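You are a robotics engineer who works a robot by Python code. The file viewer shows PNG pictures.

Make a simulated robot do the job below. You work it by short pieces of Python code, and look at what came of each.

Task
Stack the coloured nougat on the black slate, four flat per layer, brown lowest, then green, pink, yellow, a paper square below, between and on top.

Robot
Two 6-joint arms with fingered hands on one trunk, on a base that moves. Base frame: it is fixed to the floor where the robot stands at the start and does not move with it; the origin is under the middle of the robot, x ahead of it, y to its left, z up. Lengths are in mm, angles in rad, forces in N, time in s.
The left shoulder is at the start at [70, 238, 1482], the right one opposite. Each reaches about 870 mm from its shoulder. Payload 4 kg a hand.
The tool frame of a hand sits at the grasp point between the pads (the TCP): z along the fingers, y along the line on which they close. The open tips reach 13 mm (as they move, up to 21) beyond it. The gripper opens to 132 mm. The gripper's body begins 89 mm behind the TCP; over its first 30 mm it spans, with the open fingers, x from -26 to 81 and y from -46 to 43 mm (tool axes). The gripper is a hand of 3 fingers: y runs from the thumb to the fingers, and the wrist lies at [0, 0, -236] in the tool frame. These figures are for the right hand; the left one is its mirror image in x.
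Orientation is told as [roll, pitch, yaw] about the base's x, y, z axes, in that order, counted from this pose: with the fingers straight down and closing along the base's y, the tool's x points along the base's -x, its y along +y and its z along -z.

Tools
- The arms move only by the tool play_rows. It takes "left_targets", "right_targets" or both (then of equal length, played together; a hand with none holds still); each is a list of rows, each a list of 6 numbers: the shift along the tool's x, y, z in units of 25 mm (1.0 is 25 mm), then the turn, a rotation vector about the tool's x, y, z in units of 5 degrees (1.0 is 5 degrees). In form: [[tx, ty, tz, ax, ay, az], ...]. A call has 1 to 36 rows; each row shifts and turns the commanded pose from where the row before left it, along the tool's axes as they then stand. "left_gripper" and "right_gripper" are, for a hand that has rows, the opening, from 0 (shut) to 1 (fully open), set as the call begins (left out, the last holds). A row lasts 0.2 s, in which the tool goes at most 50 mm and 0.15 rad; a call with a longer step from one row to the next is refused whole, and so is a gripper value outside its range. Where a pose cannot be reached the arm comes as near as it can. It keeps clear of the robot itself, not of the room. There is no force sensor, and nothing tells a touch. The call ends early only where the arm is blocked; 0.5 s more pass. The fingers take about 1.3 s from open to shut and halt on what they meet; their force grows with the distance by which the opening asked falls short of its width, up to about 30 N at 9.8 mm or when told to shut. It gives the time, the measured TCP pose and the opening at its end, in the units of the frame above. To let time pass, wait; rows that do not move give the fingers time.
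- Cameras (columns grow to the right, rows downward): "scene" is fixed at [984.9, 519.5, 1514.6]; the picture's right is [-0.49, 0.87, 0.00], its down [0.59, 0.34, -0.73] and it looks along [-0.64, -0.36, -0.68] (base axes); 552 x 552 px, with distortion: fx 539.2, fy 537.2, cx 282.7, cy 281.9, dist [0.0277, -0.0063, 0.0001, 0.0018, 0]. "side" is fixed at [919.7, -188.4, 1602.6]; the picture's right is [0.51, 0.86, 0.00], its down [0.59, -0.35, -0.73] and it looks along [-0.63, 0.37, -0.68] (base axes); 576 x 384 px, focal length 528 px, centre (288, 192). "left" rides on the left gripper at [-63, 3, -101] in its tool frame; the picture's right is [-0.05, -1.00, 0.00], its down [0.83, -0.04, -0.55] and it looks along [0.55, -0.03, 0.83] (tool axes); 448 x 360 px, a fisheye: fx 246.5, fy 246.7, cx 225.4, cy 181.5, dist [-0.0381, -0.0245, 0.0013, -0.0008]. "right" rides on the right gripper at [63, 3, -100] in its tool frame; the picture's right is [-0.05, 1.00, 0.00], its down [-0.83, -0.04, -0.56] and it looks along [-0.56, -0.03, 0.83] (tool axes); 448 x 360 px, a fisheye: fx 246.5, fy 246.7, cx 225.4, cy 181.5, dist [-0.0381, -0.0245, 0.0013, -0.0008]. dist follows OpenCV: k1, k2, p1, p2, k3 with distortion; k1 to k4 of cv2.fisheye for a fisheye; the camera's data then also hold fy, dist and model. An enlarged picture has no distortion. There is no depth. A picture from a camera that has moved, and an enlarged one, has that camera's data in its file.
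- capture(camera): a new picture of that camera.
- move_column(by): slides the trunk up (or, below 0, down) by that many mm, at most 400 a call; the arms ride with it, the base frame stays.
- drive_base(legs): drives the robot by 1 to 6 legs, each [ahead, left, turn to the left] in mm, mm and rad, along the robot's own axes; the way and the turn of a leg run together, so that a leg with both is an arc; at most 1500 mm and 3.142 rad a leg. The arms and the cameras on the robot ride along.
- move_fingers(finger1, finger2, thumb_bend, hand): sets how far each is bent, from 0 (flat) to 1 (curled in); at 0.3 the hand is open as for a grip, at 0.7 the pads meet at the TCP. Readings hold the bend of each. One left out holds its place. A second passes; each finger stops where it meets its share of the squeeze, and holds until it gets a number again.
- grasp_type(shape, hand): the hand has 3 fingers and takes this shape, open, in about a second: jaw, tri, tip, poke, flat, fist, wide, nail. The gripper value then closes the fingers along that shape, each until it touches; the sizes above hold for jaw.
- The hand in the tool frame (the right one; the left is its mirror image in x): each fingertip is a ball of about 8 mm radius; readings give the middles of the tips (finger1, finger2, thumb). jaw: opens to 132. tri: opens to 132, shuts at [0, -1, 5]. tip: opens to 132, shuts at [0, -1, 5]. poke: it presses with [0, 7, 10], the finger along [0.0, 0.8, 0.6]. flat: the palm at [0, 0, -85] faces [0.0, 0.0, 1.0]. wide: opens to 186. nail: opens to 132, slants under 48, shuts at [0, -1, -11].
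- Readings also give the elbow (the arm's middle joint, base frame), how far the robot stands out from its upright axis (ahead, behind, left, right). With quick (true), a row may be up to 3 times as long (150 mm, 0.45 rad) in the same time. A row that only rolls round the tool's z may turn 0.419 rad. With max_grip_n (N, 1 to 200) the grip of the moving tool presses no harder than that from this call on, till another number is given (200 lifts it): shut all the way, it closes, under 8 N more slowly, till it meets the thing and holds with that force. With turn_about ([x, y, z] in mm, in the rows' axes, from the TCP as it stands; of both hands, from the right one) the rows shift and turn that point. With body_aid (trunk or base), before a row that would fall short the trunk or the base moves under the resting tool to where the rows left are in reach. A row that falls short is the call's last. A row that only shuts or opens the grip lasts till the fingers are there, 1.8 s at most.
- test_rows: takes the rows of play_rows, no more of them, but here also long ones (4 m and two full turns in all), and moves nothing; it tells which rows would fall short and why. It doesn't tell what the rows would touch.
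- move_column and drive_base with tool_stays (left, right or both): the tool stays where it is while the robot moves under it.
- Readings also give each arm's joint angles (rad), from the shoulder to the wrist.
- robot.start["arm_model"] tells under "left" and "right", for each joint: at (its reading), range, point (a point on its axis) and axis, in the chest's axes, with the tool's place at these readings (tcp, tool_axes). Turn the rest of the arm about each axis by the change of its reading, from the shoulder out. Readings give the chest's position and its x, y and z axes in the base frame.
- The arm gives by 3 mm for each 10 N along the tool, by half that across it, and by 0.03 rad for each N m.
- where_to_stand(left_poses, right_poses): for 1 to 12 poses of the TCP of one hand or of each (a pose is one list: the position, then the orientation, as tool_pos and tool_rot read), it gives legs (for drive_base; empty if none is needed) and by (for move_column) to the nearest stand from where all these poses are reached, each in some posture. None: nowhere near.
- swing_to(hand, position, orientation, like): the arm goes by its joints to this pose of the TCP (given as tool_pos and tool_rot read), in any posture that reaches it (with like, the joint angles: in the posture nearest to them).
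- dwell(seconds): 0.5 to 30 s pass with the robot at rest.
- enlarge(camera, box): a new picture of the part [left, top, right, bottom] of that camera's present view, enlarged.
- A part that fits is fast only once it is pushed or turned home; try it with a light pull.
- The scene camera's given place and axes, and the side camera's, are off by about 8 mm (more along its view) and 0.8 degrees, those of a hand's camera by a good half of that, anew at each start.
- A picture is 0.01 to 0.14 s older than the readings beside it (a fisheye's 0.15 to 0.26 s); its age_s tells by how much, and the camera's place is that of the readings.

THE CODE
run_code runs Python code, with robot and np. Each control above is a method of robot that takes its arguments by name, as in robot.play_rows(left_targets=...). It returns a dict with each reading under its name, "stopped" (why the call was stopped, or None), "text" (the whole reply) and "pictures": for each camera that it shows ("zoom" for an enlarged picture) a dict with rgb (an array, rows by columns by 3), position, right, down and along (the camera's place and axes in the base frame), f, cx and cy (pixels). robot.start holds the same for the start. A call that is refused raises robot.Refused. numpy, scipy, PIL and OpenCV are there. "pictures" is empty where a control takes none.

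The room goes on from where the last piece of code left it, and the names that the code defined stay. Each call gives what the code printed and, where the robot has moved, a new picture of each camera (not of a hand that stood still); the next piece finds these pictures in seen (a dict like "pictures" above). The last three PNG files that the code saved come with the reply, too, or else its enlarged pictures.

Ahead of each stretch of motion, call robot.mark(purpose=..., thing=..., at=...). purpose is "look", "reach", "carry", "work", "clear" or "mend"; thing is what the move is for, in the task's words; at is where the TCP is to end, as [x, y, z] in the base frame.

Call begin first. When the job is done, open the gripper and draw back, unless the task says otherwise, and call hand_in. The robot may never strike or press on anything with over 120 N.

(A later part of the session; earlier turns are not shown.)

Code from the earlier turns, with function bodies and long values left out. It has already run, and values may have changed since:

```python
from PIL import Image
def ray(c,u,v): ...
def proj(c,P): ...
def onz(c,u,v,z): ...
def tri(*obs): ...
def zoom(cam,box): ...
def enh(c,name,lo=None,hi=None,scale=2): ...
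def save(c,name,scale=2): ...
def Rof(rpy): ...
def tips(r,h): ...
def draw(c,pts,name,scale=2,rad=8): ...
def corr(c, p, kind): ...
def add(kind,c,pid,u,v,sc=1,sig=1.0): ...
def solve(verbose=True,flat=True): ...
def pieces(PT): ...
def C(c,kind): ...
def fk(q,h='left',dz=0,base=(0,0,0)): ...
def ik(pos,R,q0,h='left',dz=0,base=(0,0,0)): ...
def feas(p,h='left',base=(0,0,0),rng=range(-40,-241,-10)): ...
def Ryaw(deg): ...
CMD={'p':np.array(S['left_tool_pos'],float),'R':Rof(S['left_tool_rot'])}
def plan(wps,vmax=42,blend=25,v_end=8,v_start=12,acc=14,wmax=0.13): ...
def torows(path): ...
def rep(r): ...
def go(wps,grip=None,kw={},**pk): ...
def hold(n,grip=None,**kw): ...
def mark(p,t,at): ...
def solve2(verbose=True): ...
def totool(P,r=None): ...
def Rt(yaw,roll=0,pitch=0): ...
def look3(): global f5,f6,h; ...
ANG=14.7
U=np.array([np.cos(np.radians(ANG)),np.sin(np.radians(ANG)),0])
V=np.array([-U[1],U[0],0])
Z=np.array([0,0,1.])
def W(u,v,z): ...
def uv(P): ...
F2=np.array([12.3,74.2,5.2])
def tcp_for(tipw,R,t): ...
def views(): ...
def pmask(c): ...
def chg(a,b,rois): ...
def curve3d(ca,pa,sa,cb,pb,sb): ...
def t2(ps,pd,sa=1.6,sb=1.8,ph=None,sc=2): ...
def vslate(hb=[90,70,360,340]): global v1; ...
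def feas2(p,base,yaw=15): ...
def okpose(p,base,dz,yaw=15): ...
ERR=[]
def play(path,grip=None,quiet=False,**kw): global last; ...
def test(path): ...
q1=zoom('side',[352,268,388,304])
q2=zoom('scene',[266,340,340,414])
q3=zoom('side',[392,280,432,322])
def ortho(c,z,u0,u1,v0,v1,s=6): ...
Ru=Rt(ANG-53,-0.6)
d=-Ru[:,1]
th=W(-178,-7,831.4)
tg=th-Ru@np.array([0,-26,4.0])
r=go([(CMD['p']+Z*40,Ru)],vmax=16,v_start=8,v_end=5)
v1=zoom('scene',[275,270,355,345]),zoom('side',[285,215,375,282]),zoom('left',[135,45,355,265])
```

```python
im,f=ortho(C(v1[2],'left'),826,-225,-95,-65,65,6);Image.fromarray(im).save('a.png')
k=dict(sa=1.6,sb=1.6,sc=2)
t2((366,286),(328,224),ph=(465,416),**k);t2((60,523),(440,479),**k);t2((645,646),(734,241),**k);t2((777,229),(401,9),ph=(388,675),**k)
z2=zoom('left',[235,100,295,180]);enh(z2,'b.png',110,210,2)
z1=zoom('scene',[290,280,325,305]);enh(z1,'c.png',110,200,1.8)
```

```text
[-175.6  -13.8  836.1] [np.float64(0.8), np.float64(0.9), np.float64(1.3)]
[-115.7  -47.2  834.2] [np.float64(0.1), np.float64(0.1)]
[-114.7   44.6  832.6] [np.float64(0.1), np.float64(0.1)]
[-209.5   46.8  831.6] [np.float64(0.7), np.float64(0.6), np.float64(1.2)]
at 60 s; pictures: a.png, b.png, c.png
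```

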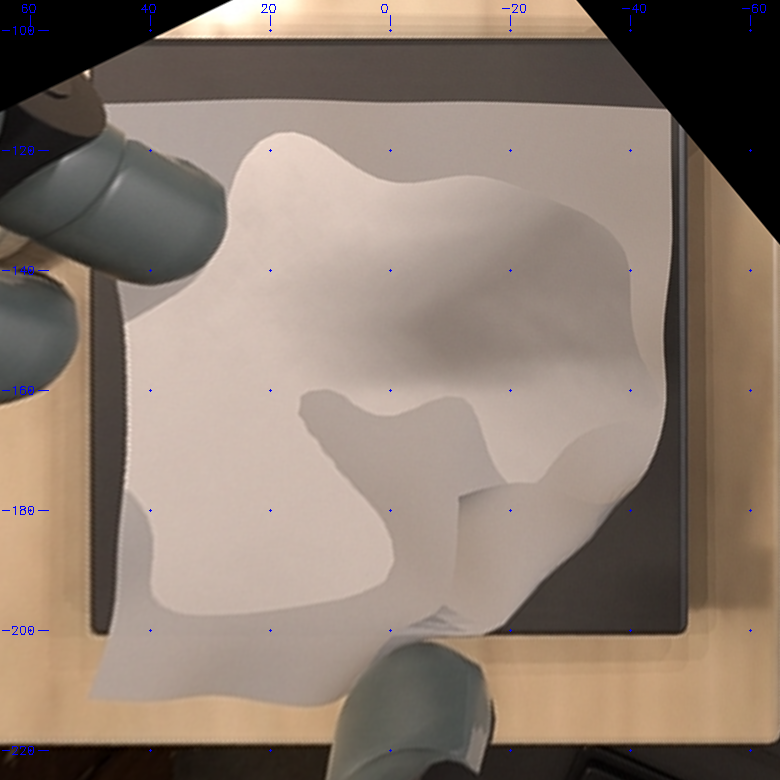

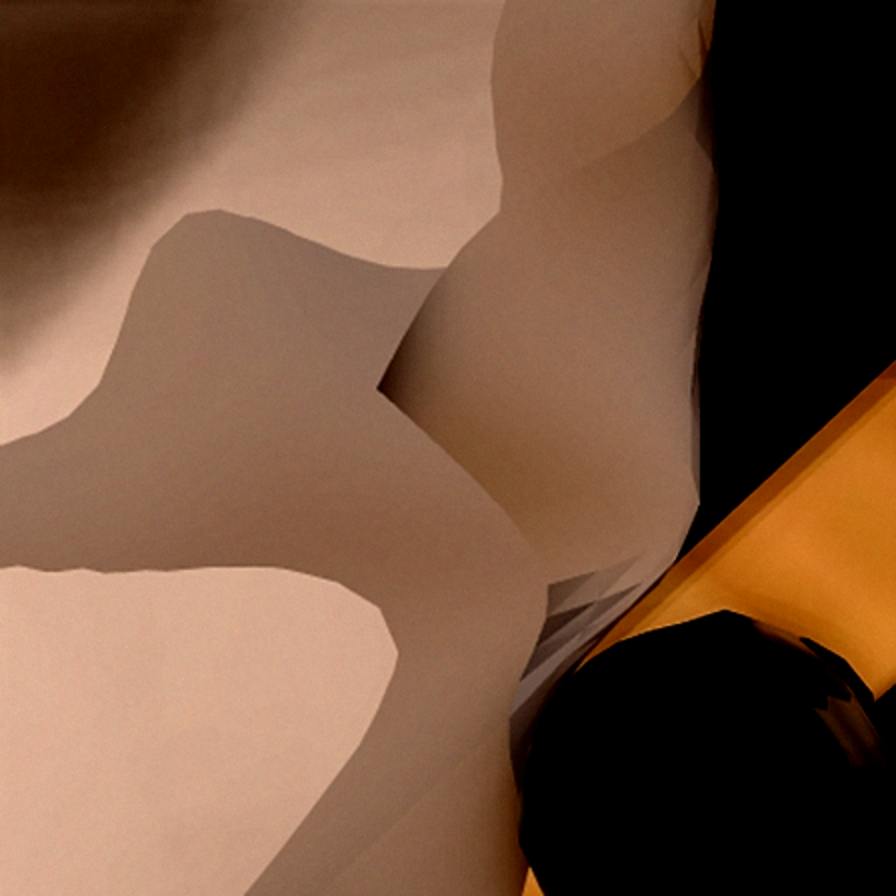

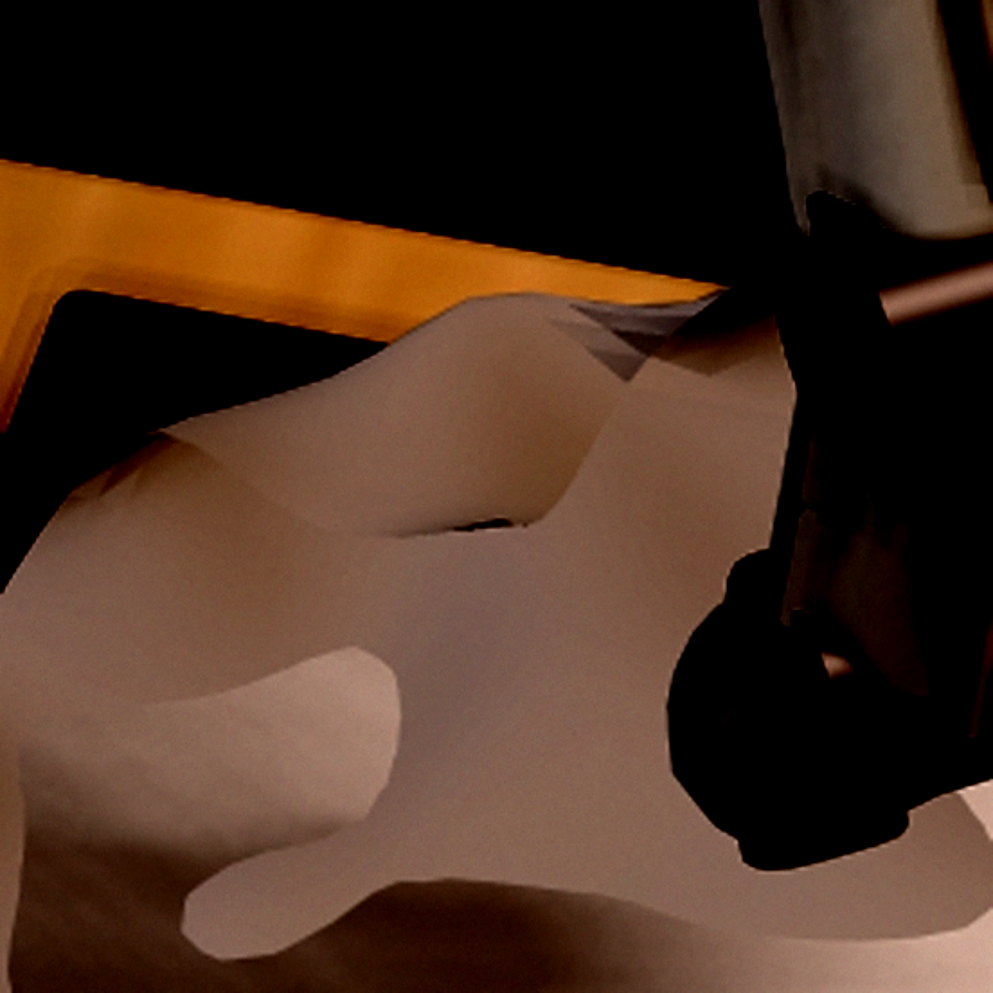

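```python
Ru=Rt(ANG-47,-0.6);d=-Ru[:,1]
th=W(-183,-19,830.2)
tg=th-Ru@np.array([0,-26,4.0])
print(uv(tg),uv(tg+Ru@np.array([0,26,5.0])))
mark('mend','paper square',tg)
r=go([(tg+Z*22,Ru),(tg,Ru)],grip=36,kw=dict(max_grip_n=200),vmax=16,v_end=3,blend=10)
print(uv(tips(r,'left')))
hh=zoom('left',[140,70,400,290]);save(hh,'d.png',1.6)
r=hold(3,grip=62)
print(uv(tips(r,'left')))
v1=zoom('scene',[262,255,367,360]),zoom('side',[275,200,395,290]),zoom('left',[140,70,400,290]);save(v1[1],'b.png',1.6);save(v1[2],'c.png',1.8)
```

```text
[-164.    -1.3  834.5] [-145.    16.5  829.7]
t 60.9 stop None pos [379.1, 215.3, 834.8] err [ 0.9 -1.8  0.3] roterr [0.002, -0.003, -0.001] w 37.4 tips [[-11.8, 24.4, 4.7], [12.0, 25.7, 4.9], [0.6, -26.1, 3.5]] bend [0.6, 0.59, 0.58] chest 1355.1
[[-137.6    4.7  830.5]
 [-152.9   23.   830.2]
 [-183.1  -20.6  830.9]]
t 62.6 stop None pos [379.2, 214.2, 833.0] err [ 1.  -2.9 -1.5] roterr [0.002, -0.003, -0.001] w 33.3 tips [[-12.1, 20.3, 3.6], [12.3, 19.0, 3.4], [-0.5, -21.4, 1.9]] bend [0.63, 0.64, 0.59] chest 1355.1
[[-140.6    0.6  829.7]
 [-158.2   17.6  829.9]
 [-179.1  -19.3  830.8]]
at 63 s; pictures: scene, left, side, d.png, b.png, c.png
```

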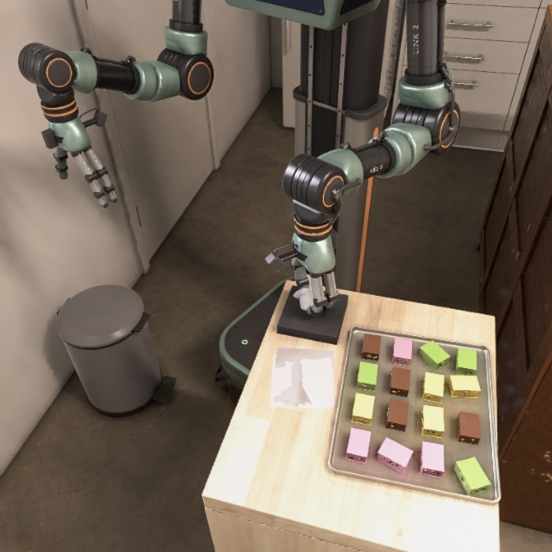

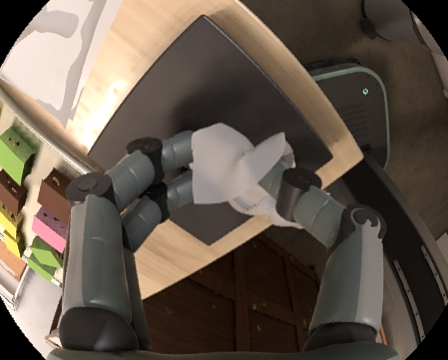

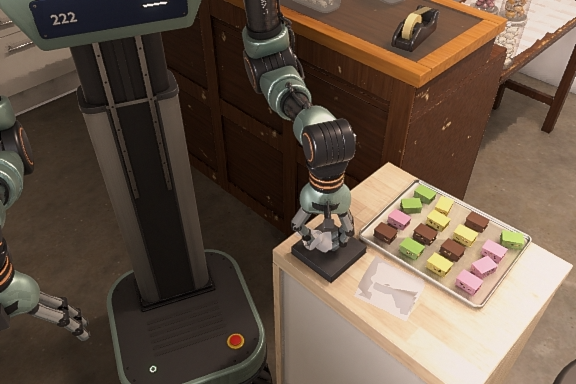

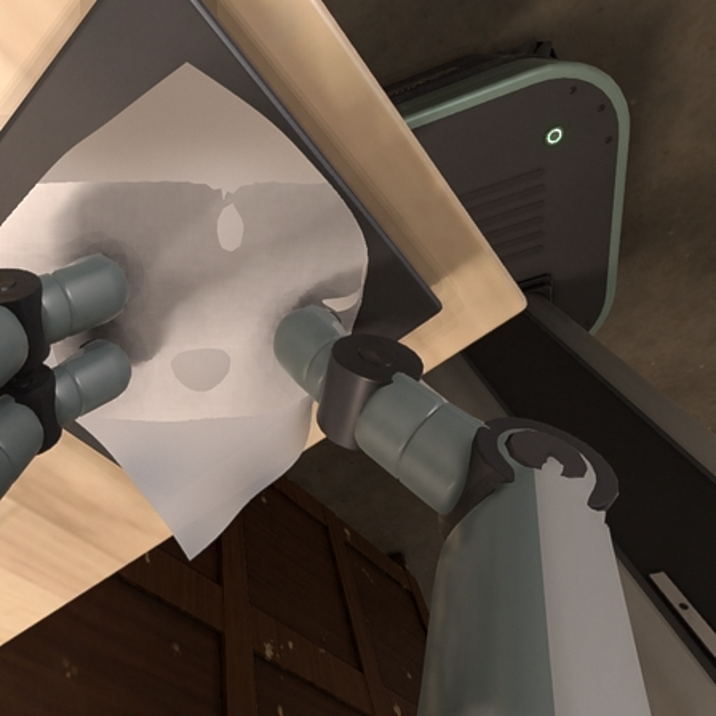

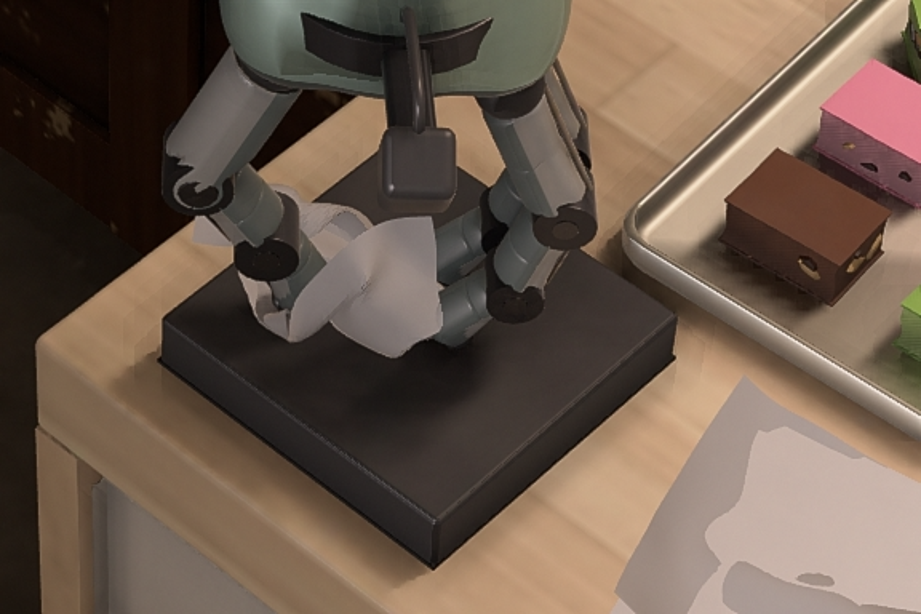

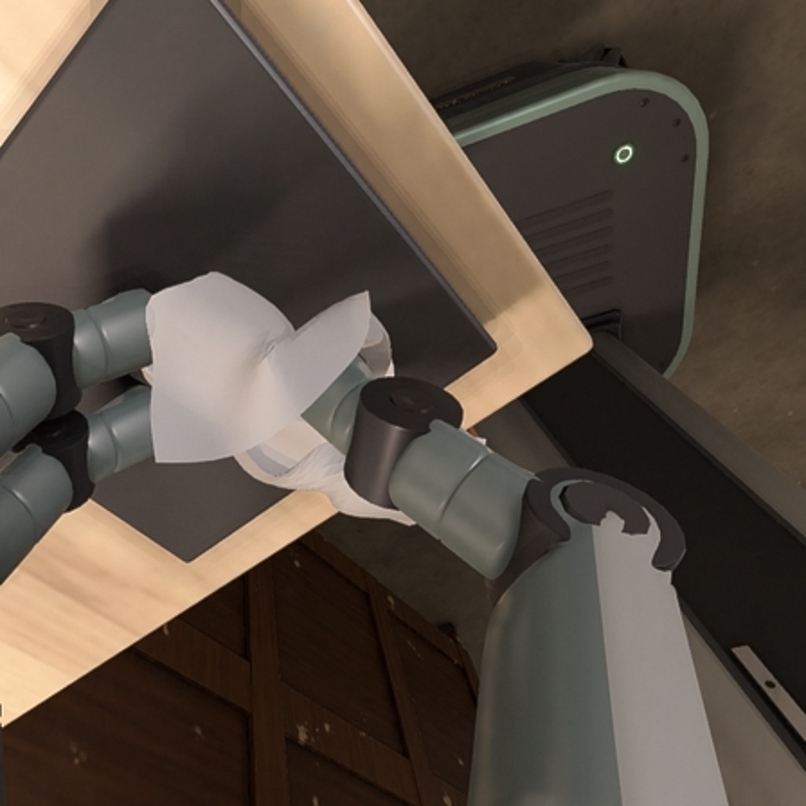

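```python
mark('mend','paper square',CMD['p']+Z*45)
r=go([(CMD['p']+Z*6,Ru)],vmax=8,v_start=8,v_end=8)
hh=zoom('left',[140,70,400,290]);save(hh,'d.png',1.6)
r=go([(CMD['p']+Z*39,Ru)],vmax=16,v_start=8,v_end=5)
v1=zoom('scene',[275,270,355,345]),zoom('side',[285,215,375,282]),zoom('left',[135,45,355,265]);enh(v1[0],'a.png',40,215,1.4);enh(v1[2],'c.png',70,230,1.8)
```

```text
t 63.8 stop None pos [377.9, 216.4, 839.2] err [-0.3 -0.7 -1.3] roterr [0.002, -0.003, -0.001] w 28.9 tips [[-11.5, 18.6, 5.4], [11.8, 18.4, 4.4], [0.1, -24.7, 3.2]] bend [0.64, 0.64, 0.6] chest 1355.0
t 65.2 stop None pos [378.1, 215.7, 878.0] err [-0.1 -1.4 -1.5] roterr [0.002, -0.003, -0.001] w 61.2 tips [[-11.5, 38.1, 6.7], [12.7, 37.8, 6.3], [0.2, -39.8, 3.8]] bend [0.52, 0.51, 0.51] chest 1355.1
at 65 s; pictures: scene, left, side, d.png, a.png, c.png
```

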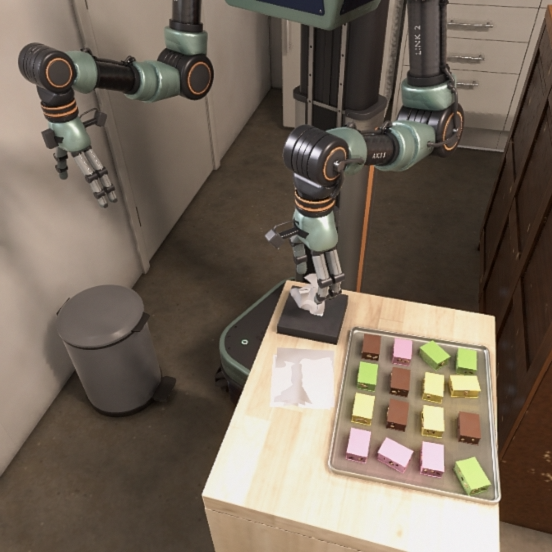

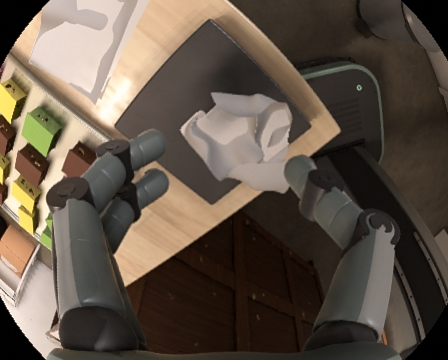

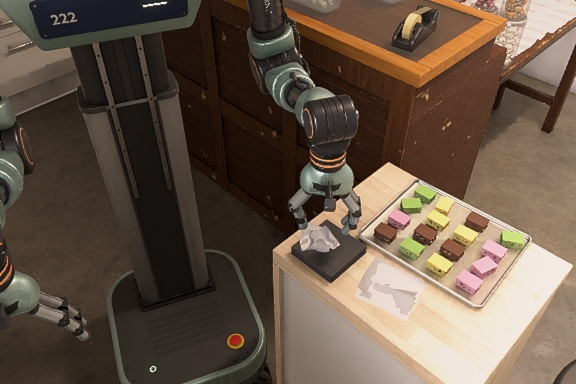

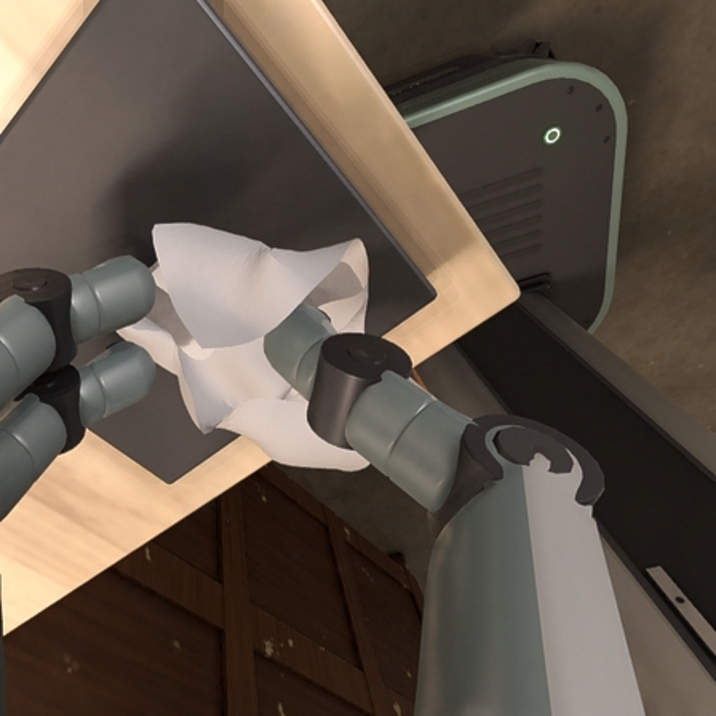

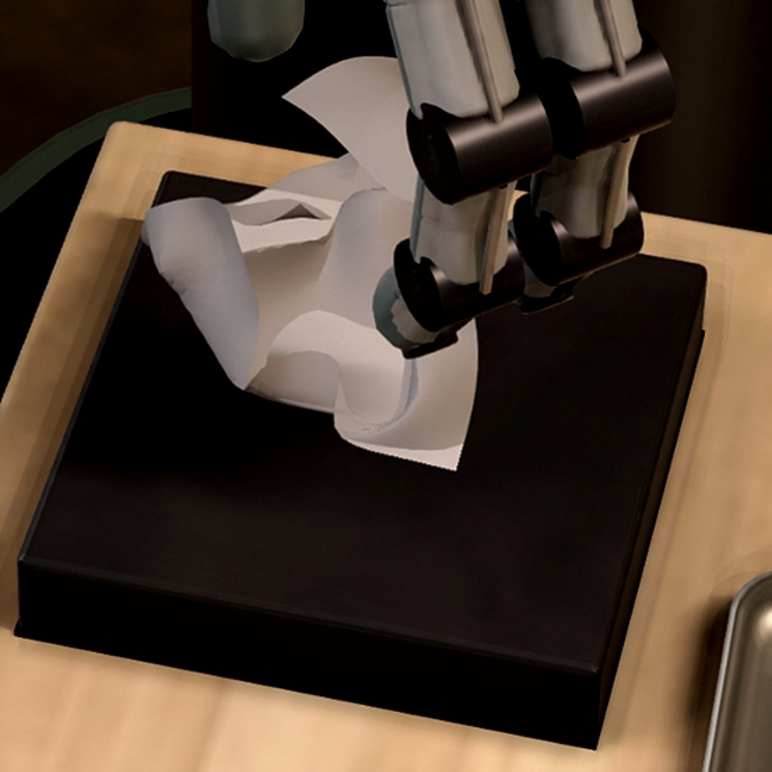

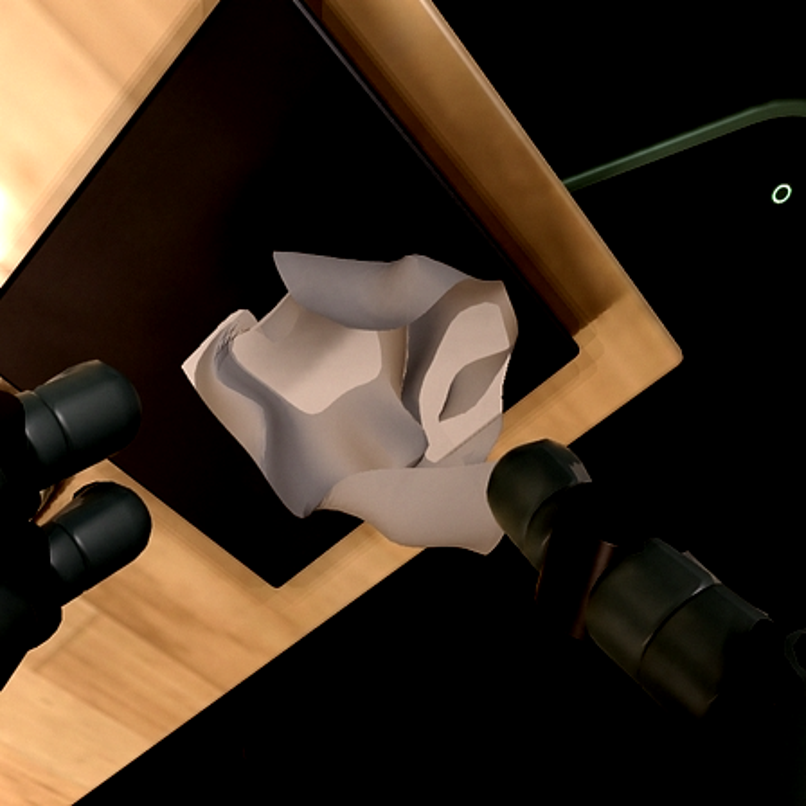

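```python
r=robot.dwell(seconds=3)
v1=zoom('scene',[280,265,340,325]),zoom('side',[292,215,352,262]),zoom('left',[170,75,310,215]);enh(v1[0],'a.png',40,215,1.6);enh(v1[1],'b.png',40,215,1.6);enh(v1[2],'c.png',70,230,2)
```

```text
at 68 s; pictures: scene, side, a.png, b.png, c.png
```

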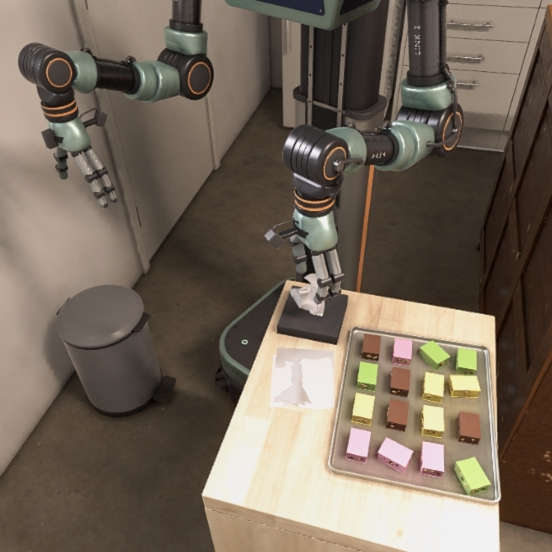

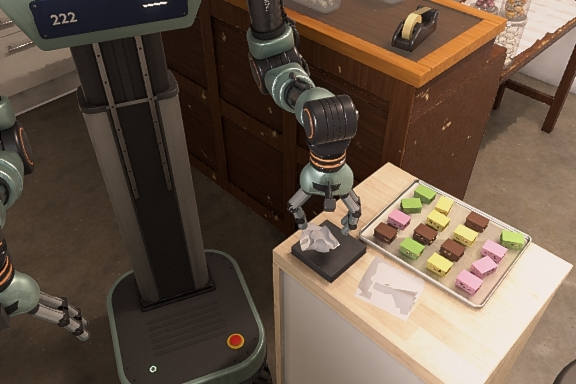

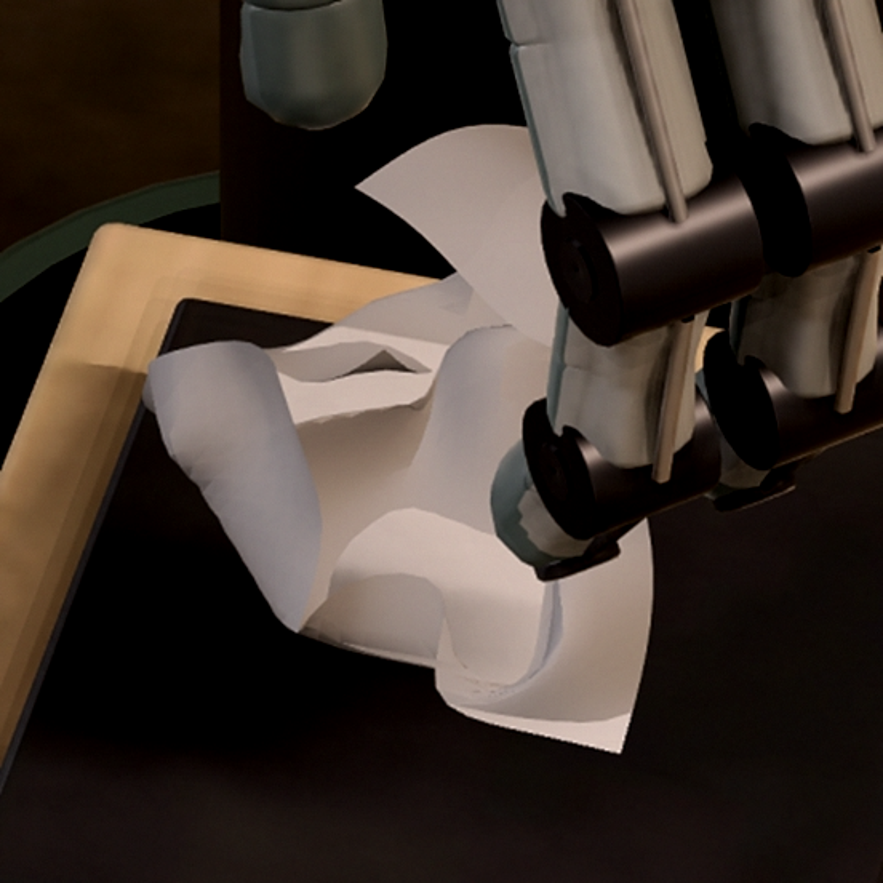

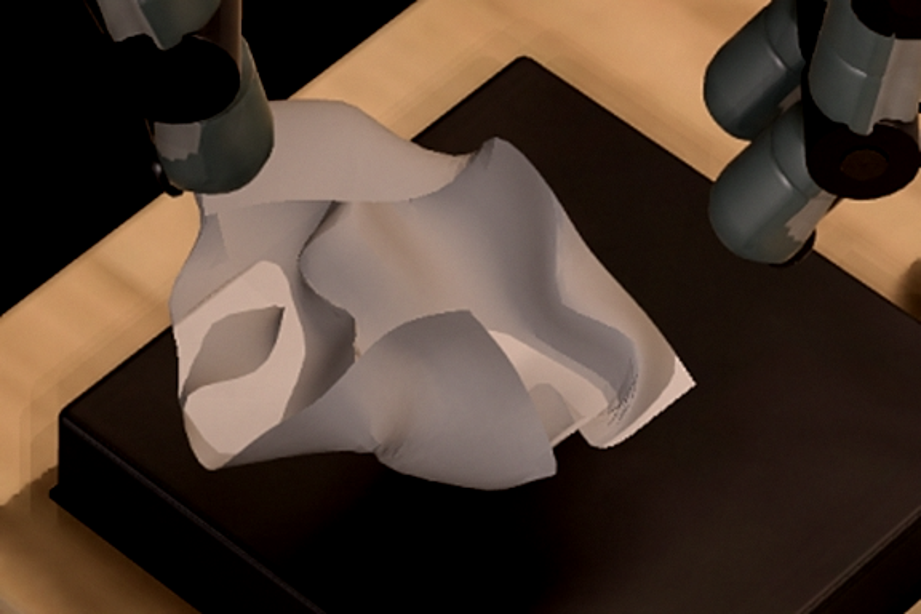

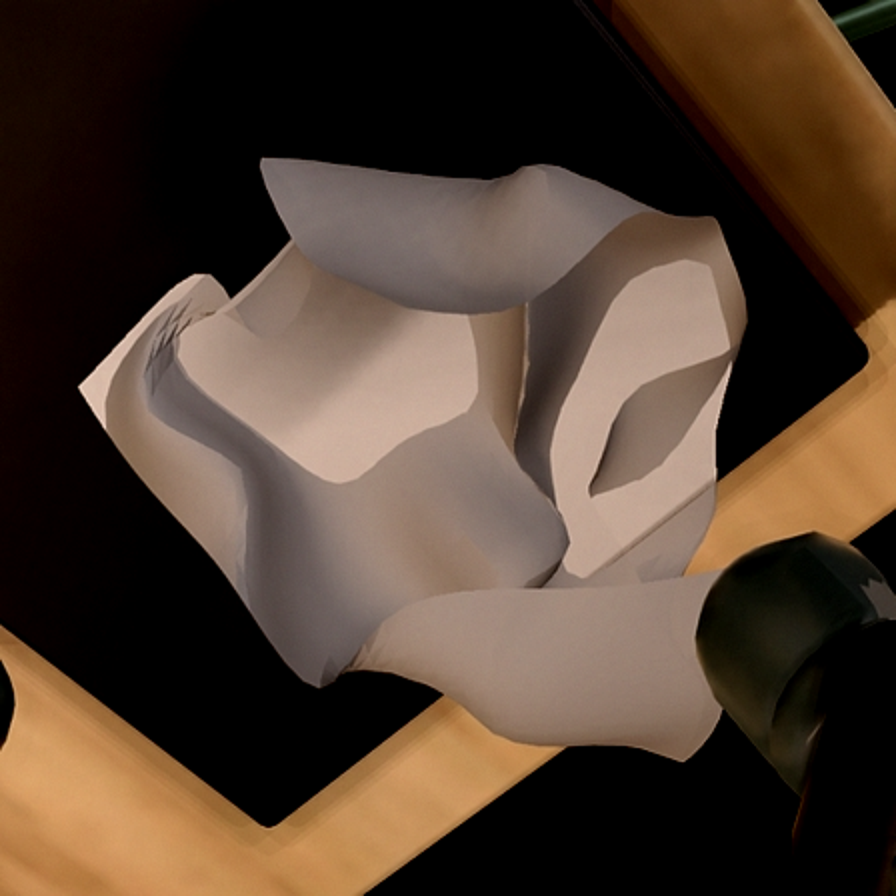

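```python
Q2,Q3,Q1=C(q2,'scene'),C(q3,'side'),C(q1,'side')
edge_side=[(694,211),(660,265),(620,302),(590,345),(560,420),(530,490),(505,552),(490,645)]
curve3d(Q2,[(762,1050),(640,1012),(540,968),(480,963),(400,972),(300,985),(200,1000)],2.2,Q3,edge_side,2)
edge2=[(665,318),(630,370),(610,410),(570,490),(525,568),(490,645)]
print('S');curve3d(Q2,[(648,1072),(530,1037),(440,1030),(300,1022),(126,1025)],2.2,Q3,edge2,2)
for p in [(1054,1134),(1116,1102),(63,1103),(120,240),(510,500),(510,700)]: print(p,uv(onz(Q2,p[0]/2.2,p[1]/2.2,802 if p[0]!=510 else 807)))
```

```text
(762, 1050) [682.1 230. ] [ 25.9  42.2 805.9] 0.0
(640, 1012) [645.7 278.2] [ 28.2  31.1 811.1] 0.0
(540, 968) [616.1 307.6] [ 29.9  22.  817. ] 0.0
(480, 963) [589.4 346.5] [ 30.6  16.5 816.8] 0.0
(400, 972) [564.1 409.7] [ 32.8   9.4 815.8] 0.0
(300, 985) [529.7 490.6] [ 35.4   0.6 814.1] 0.0
(200, 1000) [501.9 571. ] [ 38.5  -8.1 813. ] 0.0
S
(648, 1072) [665. 318.] [ 30.6  32.5 805.5] 0.0
(530, 1037) [632.8 365.8] [ 33.1  21.9 810.7] 0.0
(440, 1030) [604.4 421.2] [ 35.2  13.9 811.7] 0.0
(300, 1022) [557.5 511.7] [ 38.3   1.4 812.7] 0.0
(126, 1025) [492.3 639.8] [ 42.  -14.3 811.6] 0.0
(1054, 1134) [ 25.4  69.8 802. ]
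(1116, 1102) [ 20.5  74.6 802. ]
(63, 1103) [ 45.5 -19.6 802. ]
(120, 240) [-54.4 -43.1 802. ]
(510, 500) [-28.8   4.1 807. ]
(510, 700) [ -5.7  10.1 807. ]
at 68 s; pictures: none, as the robot has not moved
```

```python
Rd=Rt(ANG+13,0,-10);U2=np.cos(np.radians(13))*U+np.sin(np.radians(13))*V
tg=tcp_for(W(20,14,820.5),Rd,F2);print(uv(tg))
mark('reach','paper square',tg)
path=plan([(CMD['p']+Z*4+U*40,Rt(ANG-35)),(tg+Z*35,Rd),(tg,Rd)],vmax=35,v_end=3,blend=20);print(test(path))
r=play(path,grip=132)
print(uv(tips(r,'left')))
def vpile(hb=[40,60,300,300],names=('a.png','b.png','c.png')):
    global v1
    v1=zoom('scene',[255,335,355,435]),zoom('side',[345,250,455,330]),zoom('left',hb)
    for c,n,s in zip(v1,names,(1.5,1.6,1.9)):
        if n: save(c,n,s)
vpile()
```

```text
[ 47.6 -55.8 827.8]
every row is in reach
left fingertips at the last pose, as now bent (base frame): [[590.0, 257.0, 824.0], [569.0, 247.0, 821.0], [616.0, 183.0, 824.0]]
t 70.9 stop None pos [596.2, 218.5, 827.2] err [-0.5  0.4 -0.6] roterr [0.003, 0.002, 0.006] w 132.3 tips [[-11.7, 74.3, 5.8], [12.1, 74.2, 6.7], [-0.5, -75.4, 3.6]] bend [0.3, 0.3, 0.3] chest 1354.9
[[  42.2   19.9  823.8]
 [  19.6   14.5  818.8]
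 [  65.7 -128.4  823.4]]
at 71 s; pictures: scene, left, side, a.png, b.png, c.png
```

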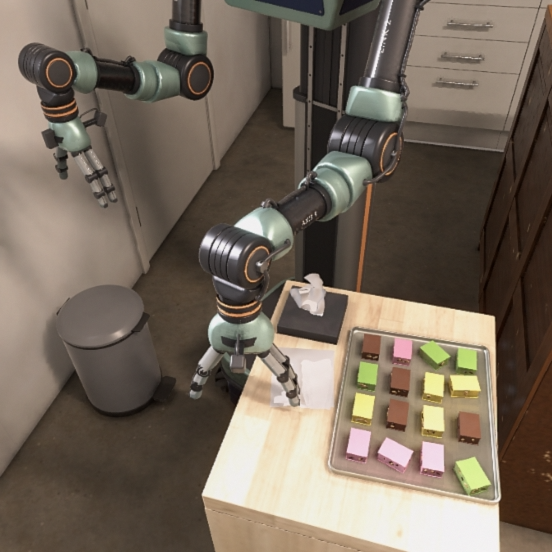

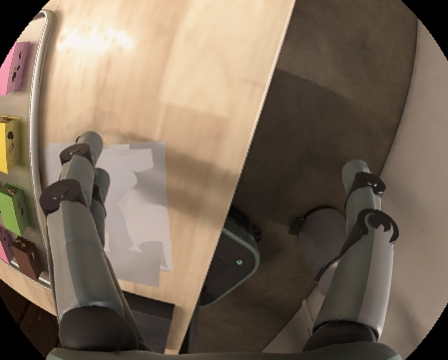

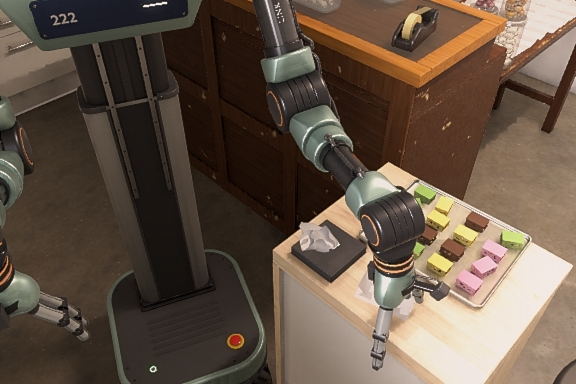

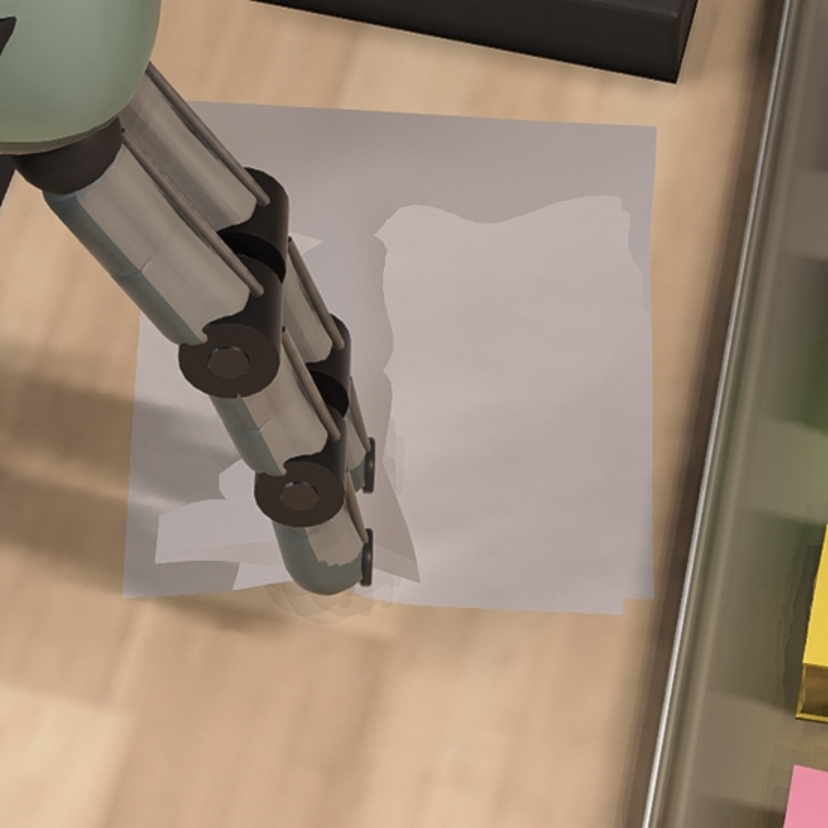

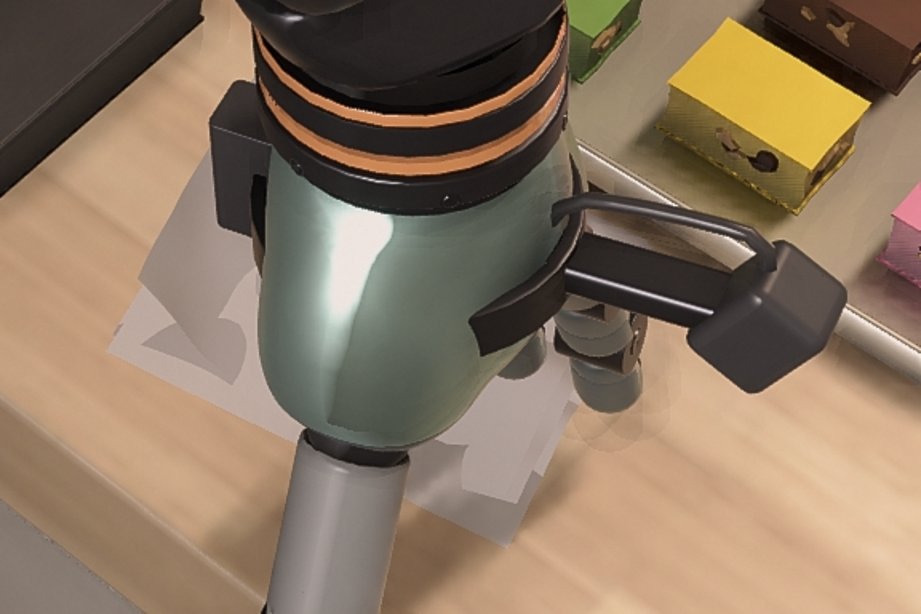

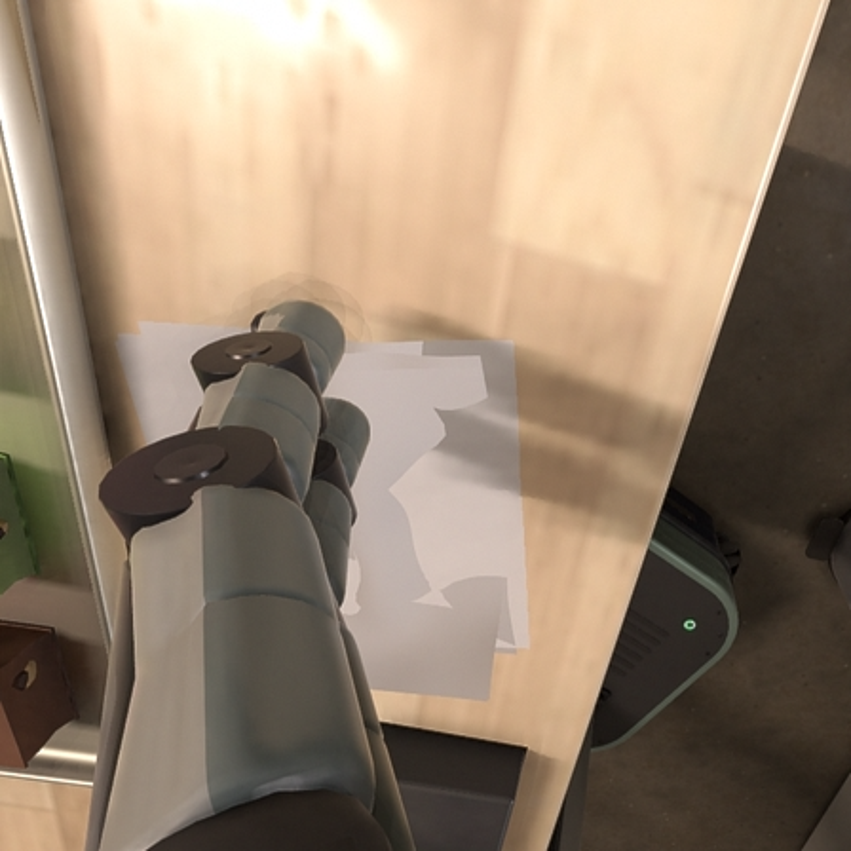

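```python
mark('work','paper square',CMD['p']+U2*20)
r=go([(CMD['p']+U2*20-Z*0.5,Rd)],vmax=5,v_start=3,v_end=3)
print(uv(tips(r,'left')))
vpile(names=('a.png',None,'c.png'))
z1=zoom('side',[352,268,392,308]);enh(z1,'b.png',135,215,1.6)
```

```text
t 72.4 stop None pos [615.2, 226.1, 826.4] err [ 0.8 -1.3 -0.9] roterr [0.003, 0.002, 0.004] w 132.3 tips [[-11.7, 74.3, 5.8], [12.1, 74.2, 6.7], [-0.5, -75.4, 3.6]] bend [0.3, 0.3, 0.3] chest 1354.9
[[  62.7   22.5  823. ]
 [  40.    17.   818. ]
 [  85.9 -125.9  822.6]]
at 72 s; pictures: scene, left, side, a.png, c.png, b.png
```

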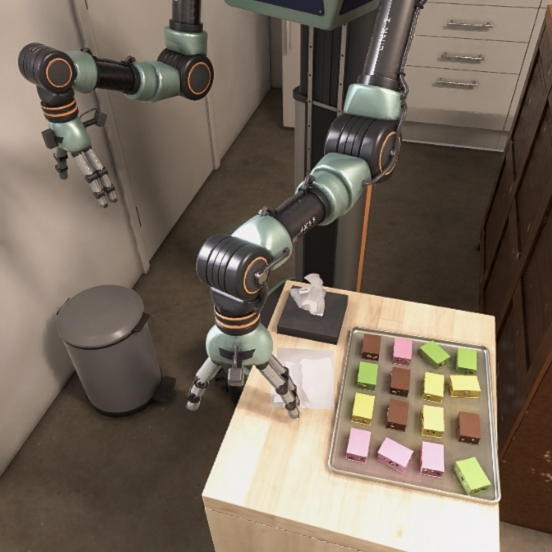

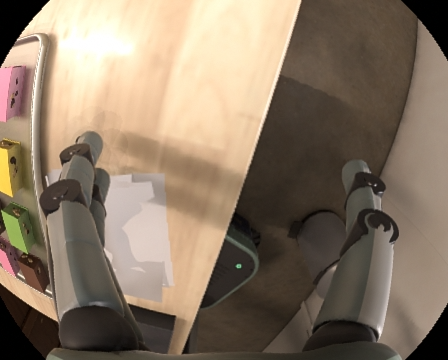

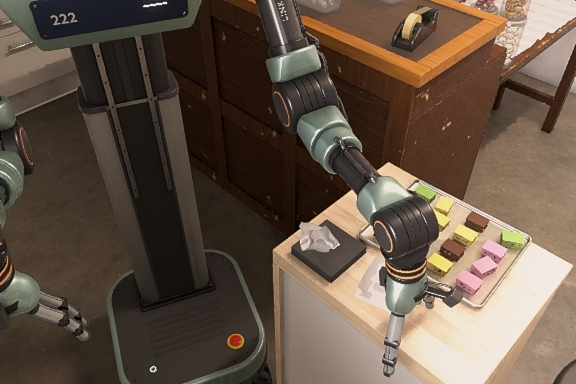

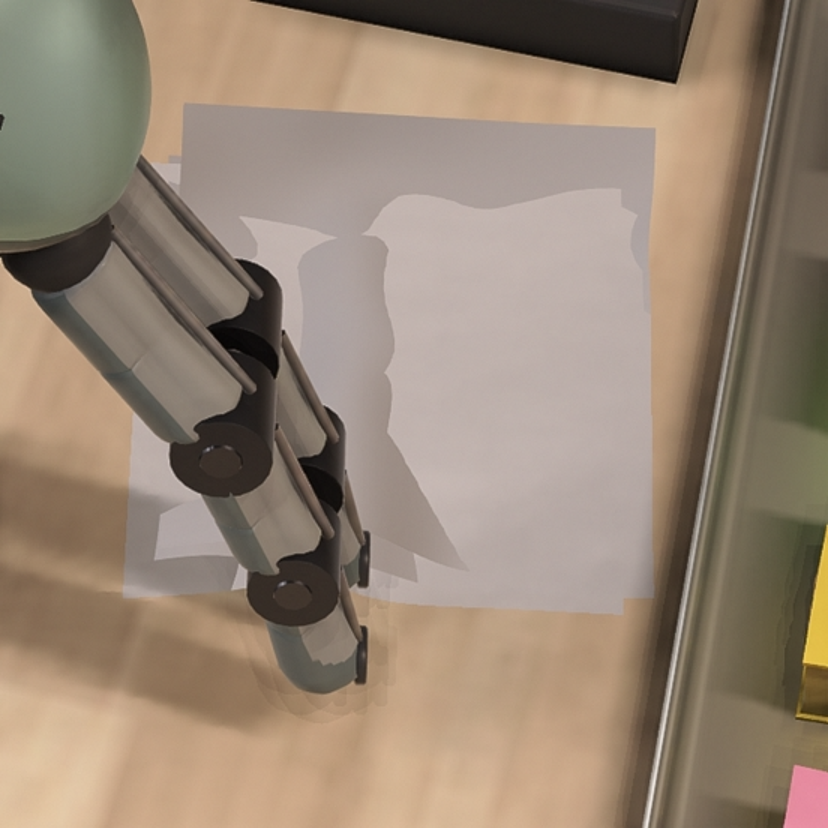

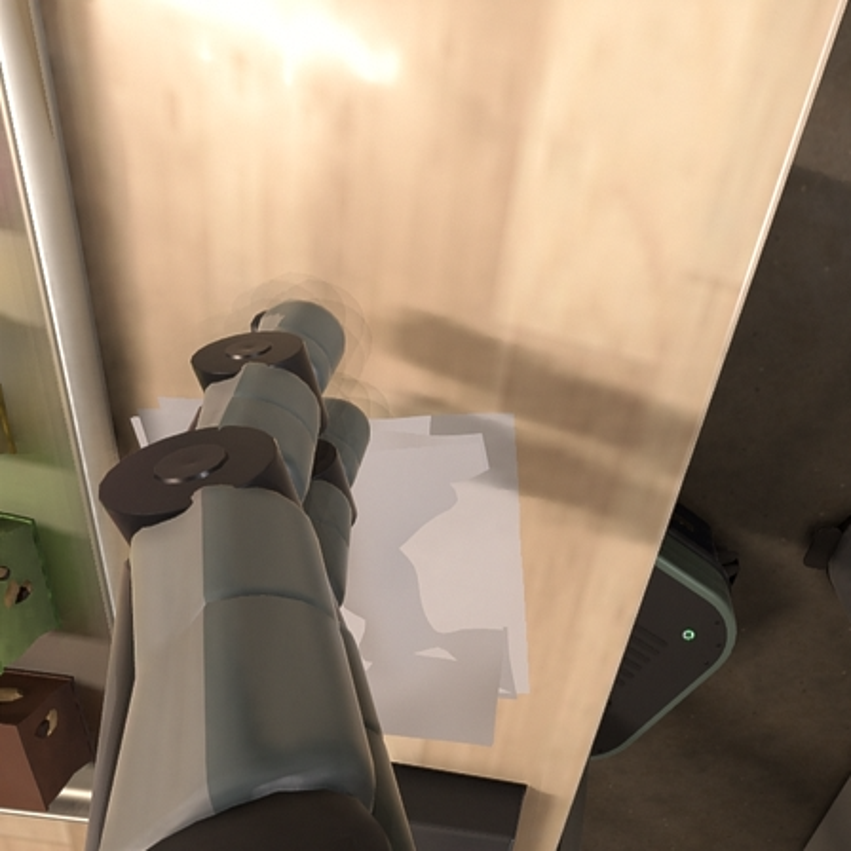

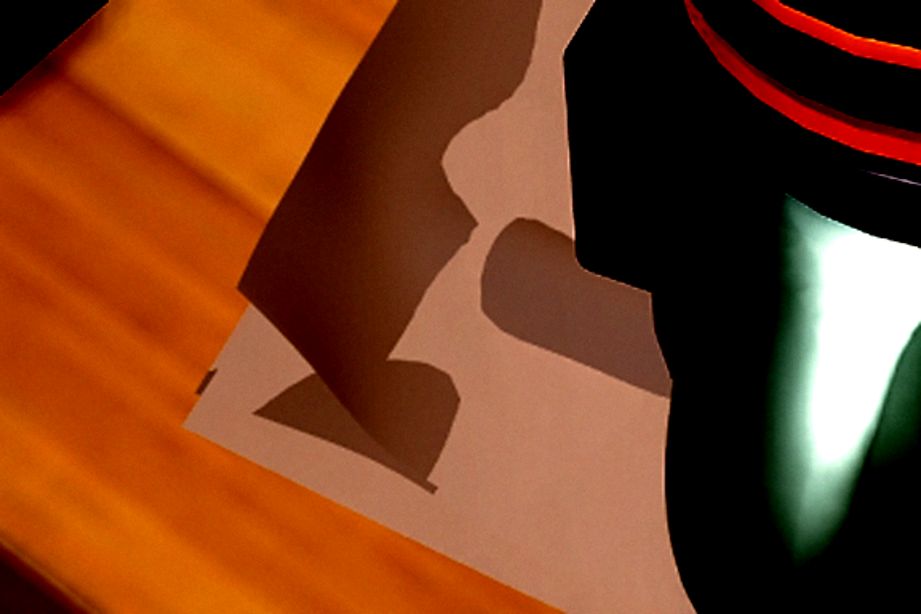

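```python
Rd=Rt(ANG-5,0,-10);U3=np.cos(np.radians(-8))*U+np.sin(np.radians(-8))*V
F2=np.array([12.1,74.2,5.8])
tg=tcp_for(W(-12,44,813.2),Rd,F2)
mark('reach','paper square',tg)
r=go([(CMD['p']+Z*14,CMD['R']),(tg+Z*22,Rd),(tg,Rd)],vmax=22,v_end=2.5,blend=10)
print(uv(tips(r,'left')))
ref=zoom('scene',[255,335,355,435])
rois=[(380,60,470,140),(380,370,470,440),(60,370,130,420)]
mark('work','paper square',CMD['p']+U3*20-Z*3)
for i in range(12):
    r=play([(CMD['p']+U3*1.5-Z*(0.5 if i<2 else 0.28),Rd)],quiet=True)
    z=zoom('scene',[255,335,355,435]);c=chg(ref,z,rois)
    print(i,uv(CMD['p']+Rd@F2),uv(tips(r,'left'))[1],c)
    if max(c)>12: break
vpile(names=('a.png',None,None))
z1=zoom('scene',[315,385,345,415]);enh(z1,'b.png',150,215,1.2)
z2=zoom('scene',[315,340,345,370]);enh(z2,'c.png',150,215,1.2)
```

```text
t 74.2 stop None pos [540.1, 227.2, 819.0] err [ 3.1 -1.  -2. ] roterr [0.005, -0.004, -0.003] w 132.3 tips [[-11.7, 74.3, 5.8], [12.1, 74.2, 6.7], [-0.5, -75.4, 3.6]] bend [0.3, 0.3, 0.3] chest 1354.9
[[  14.3   40.3  815.7]
 [  -8.8   42.3  810.5]
 [ -10.5 -107.8  815.2]]
0 [-10.5  43.8 812.7] [ -8.7  44.2 811.2] [0, 0, 0]
1 [ -9.   43.6 812.2] [ -8.4  44.4 810.6] [0, 0, 0]
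2 [ -7.5  43.4 811.9] [ -6.5  42.5 812. ] [0, 0, 0]
3 [ -6.1  43.2 811.6] [ -5.5  43.2 811.1] [0, 0, 0]
4 [ -4.6  43.  811.4] [ -3.7  41.5 811.2] [0, 0, 0]
5 [ -3.1  42.7 811.1] [ -1.5  42.9 811.5] [0, 0, 0]
6 [ -1.6  42.5 810.8] [ -0.5  43.  809.4] [0, 0, 0]
7 [ -0.1  42.3 810.5] [  0.8  42.6 810.6] [0, 0, 0]
8 [  1.4  42.1 810.2] [  1.4  40.9 809.5] [0, 0, 0]
9 [  2.9  41.9 810. ] [  3.6  40.6 810.4] [0, 0, 0]
10 [  4.3  41.7 809.7] [  4.1  41.  808.9] [0, 0, 0]
11 [  5.8  41.5 809.4] [  5.7  40.2 808.3] [34, 0, 0]
at 81 s; pictures: scene, left, side, a.png, b.png, c.png
```

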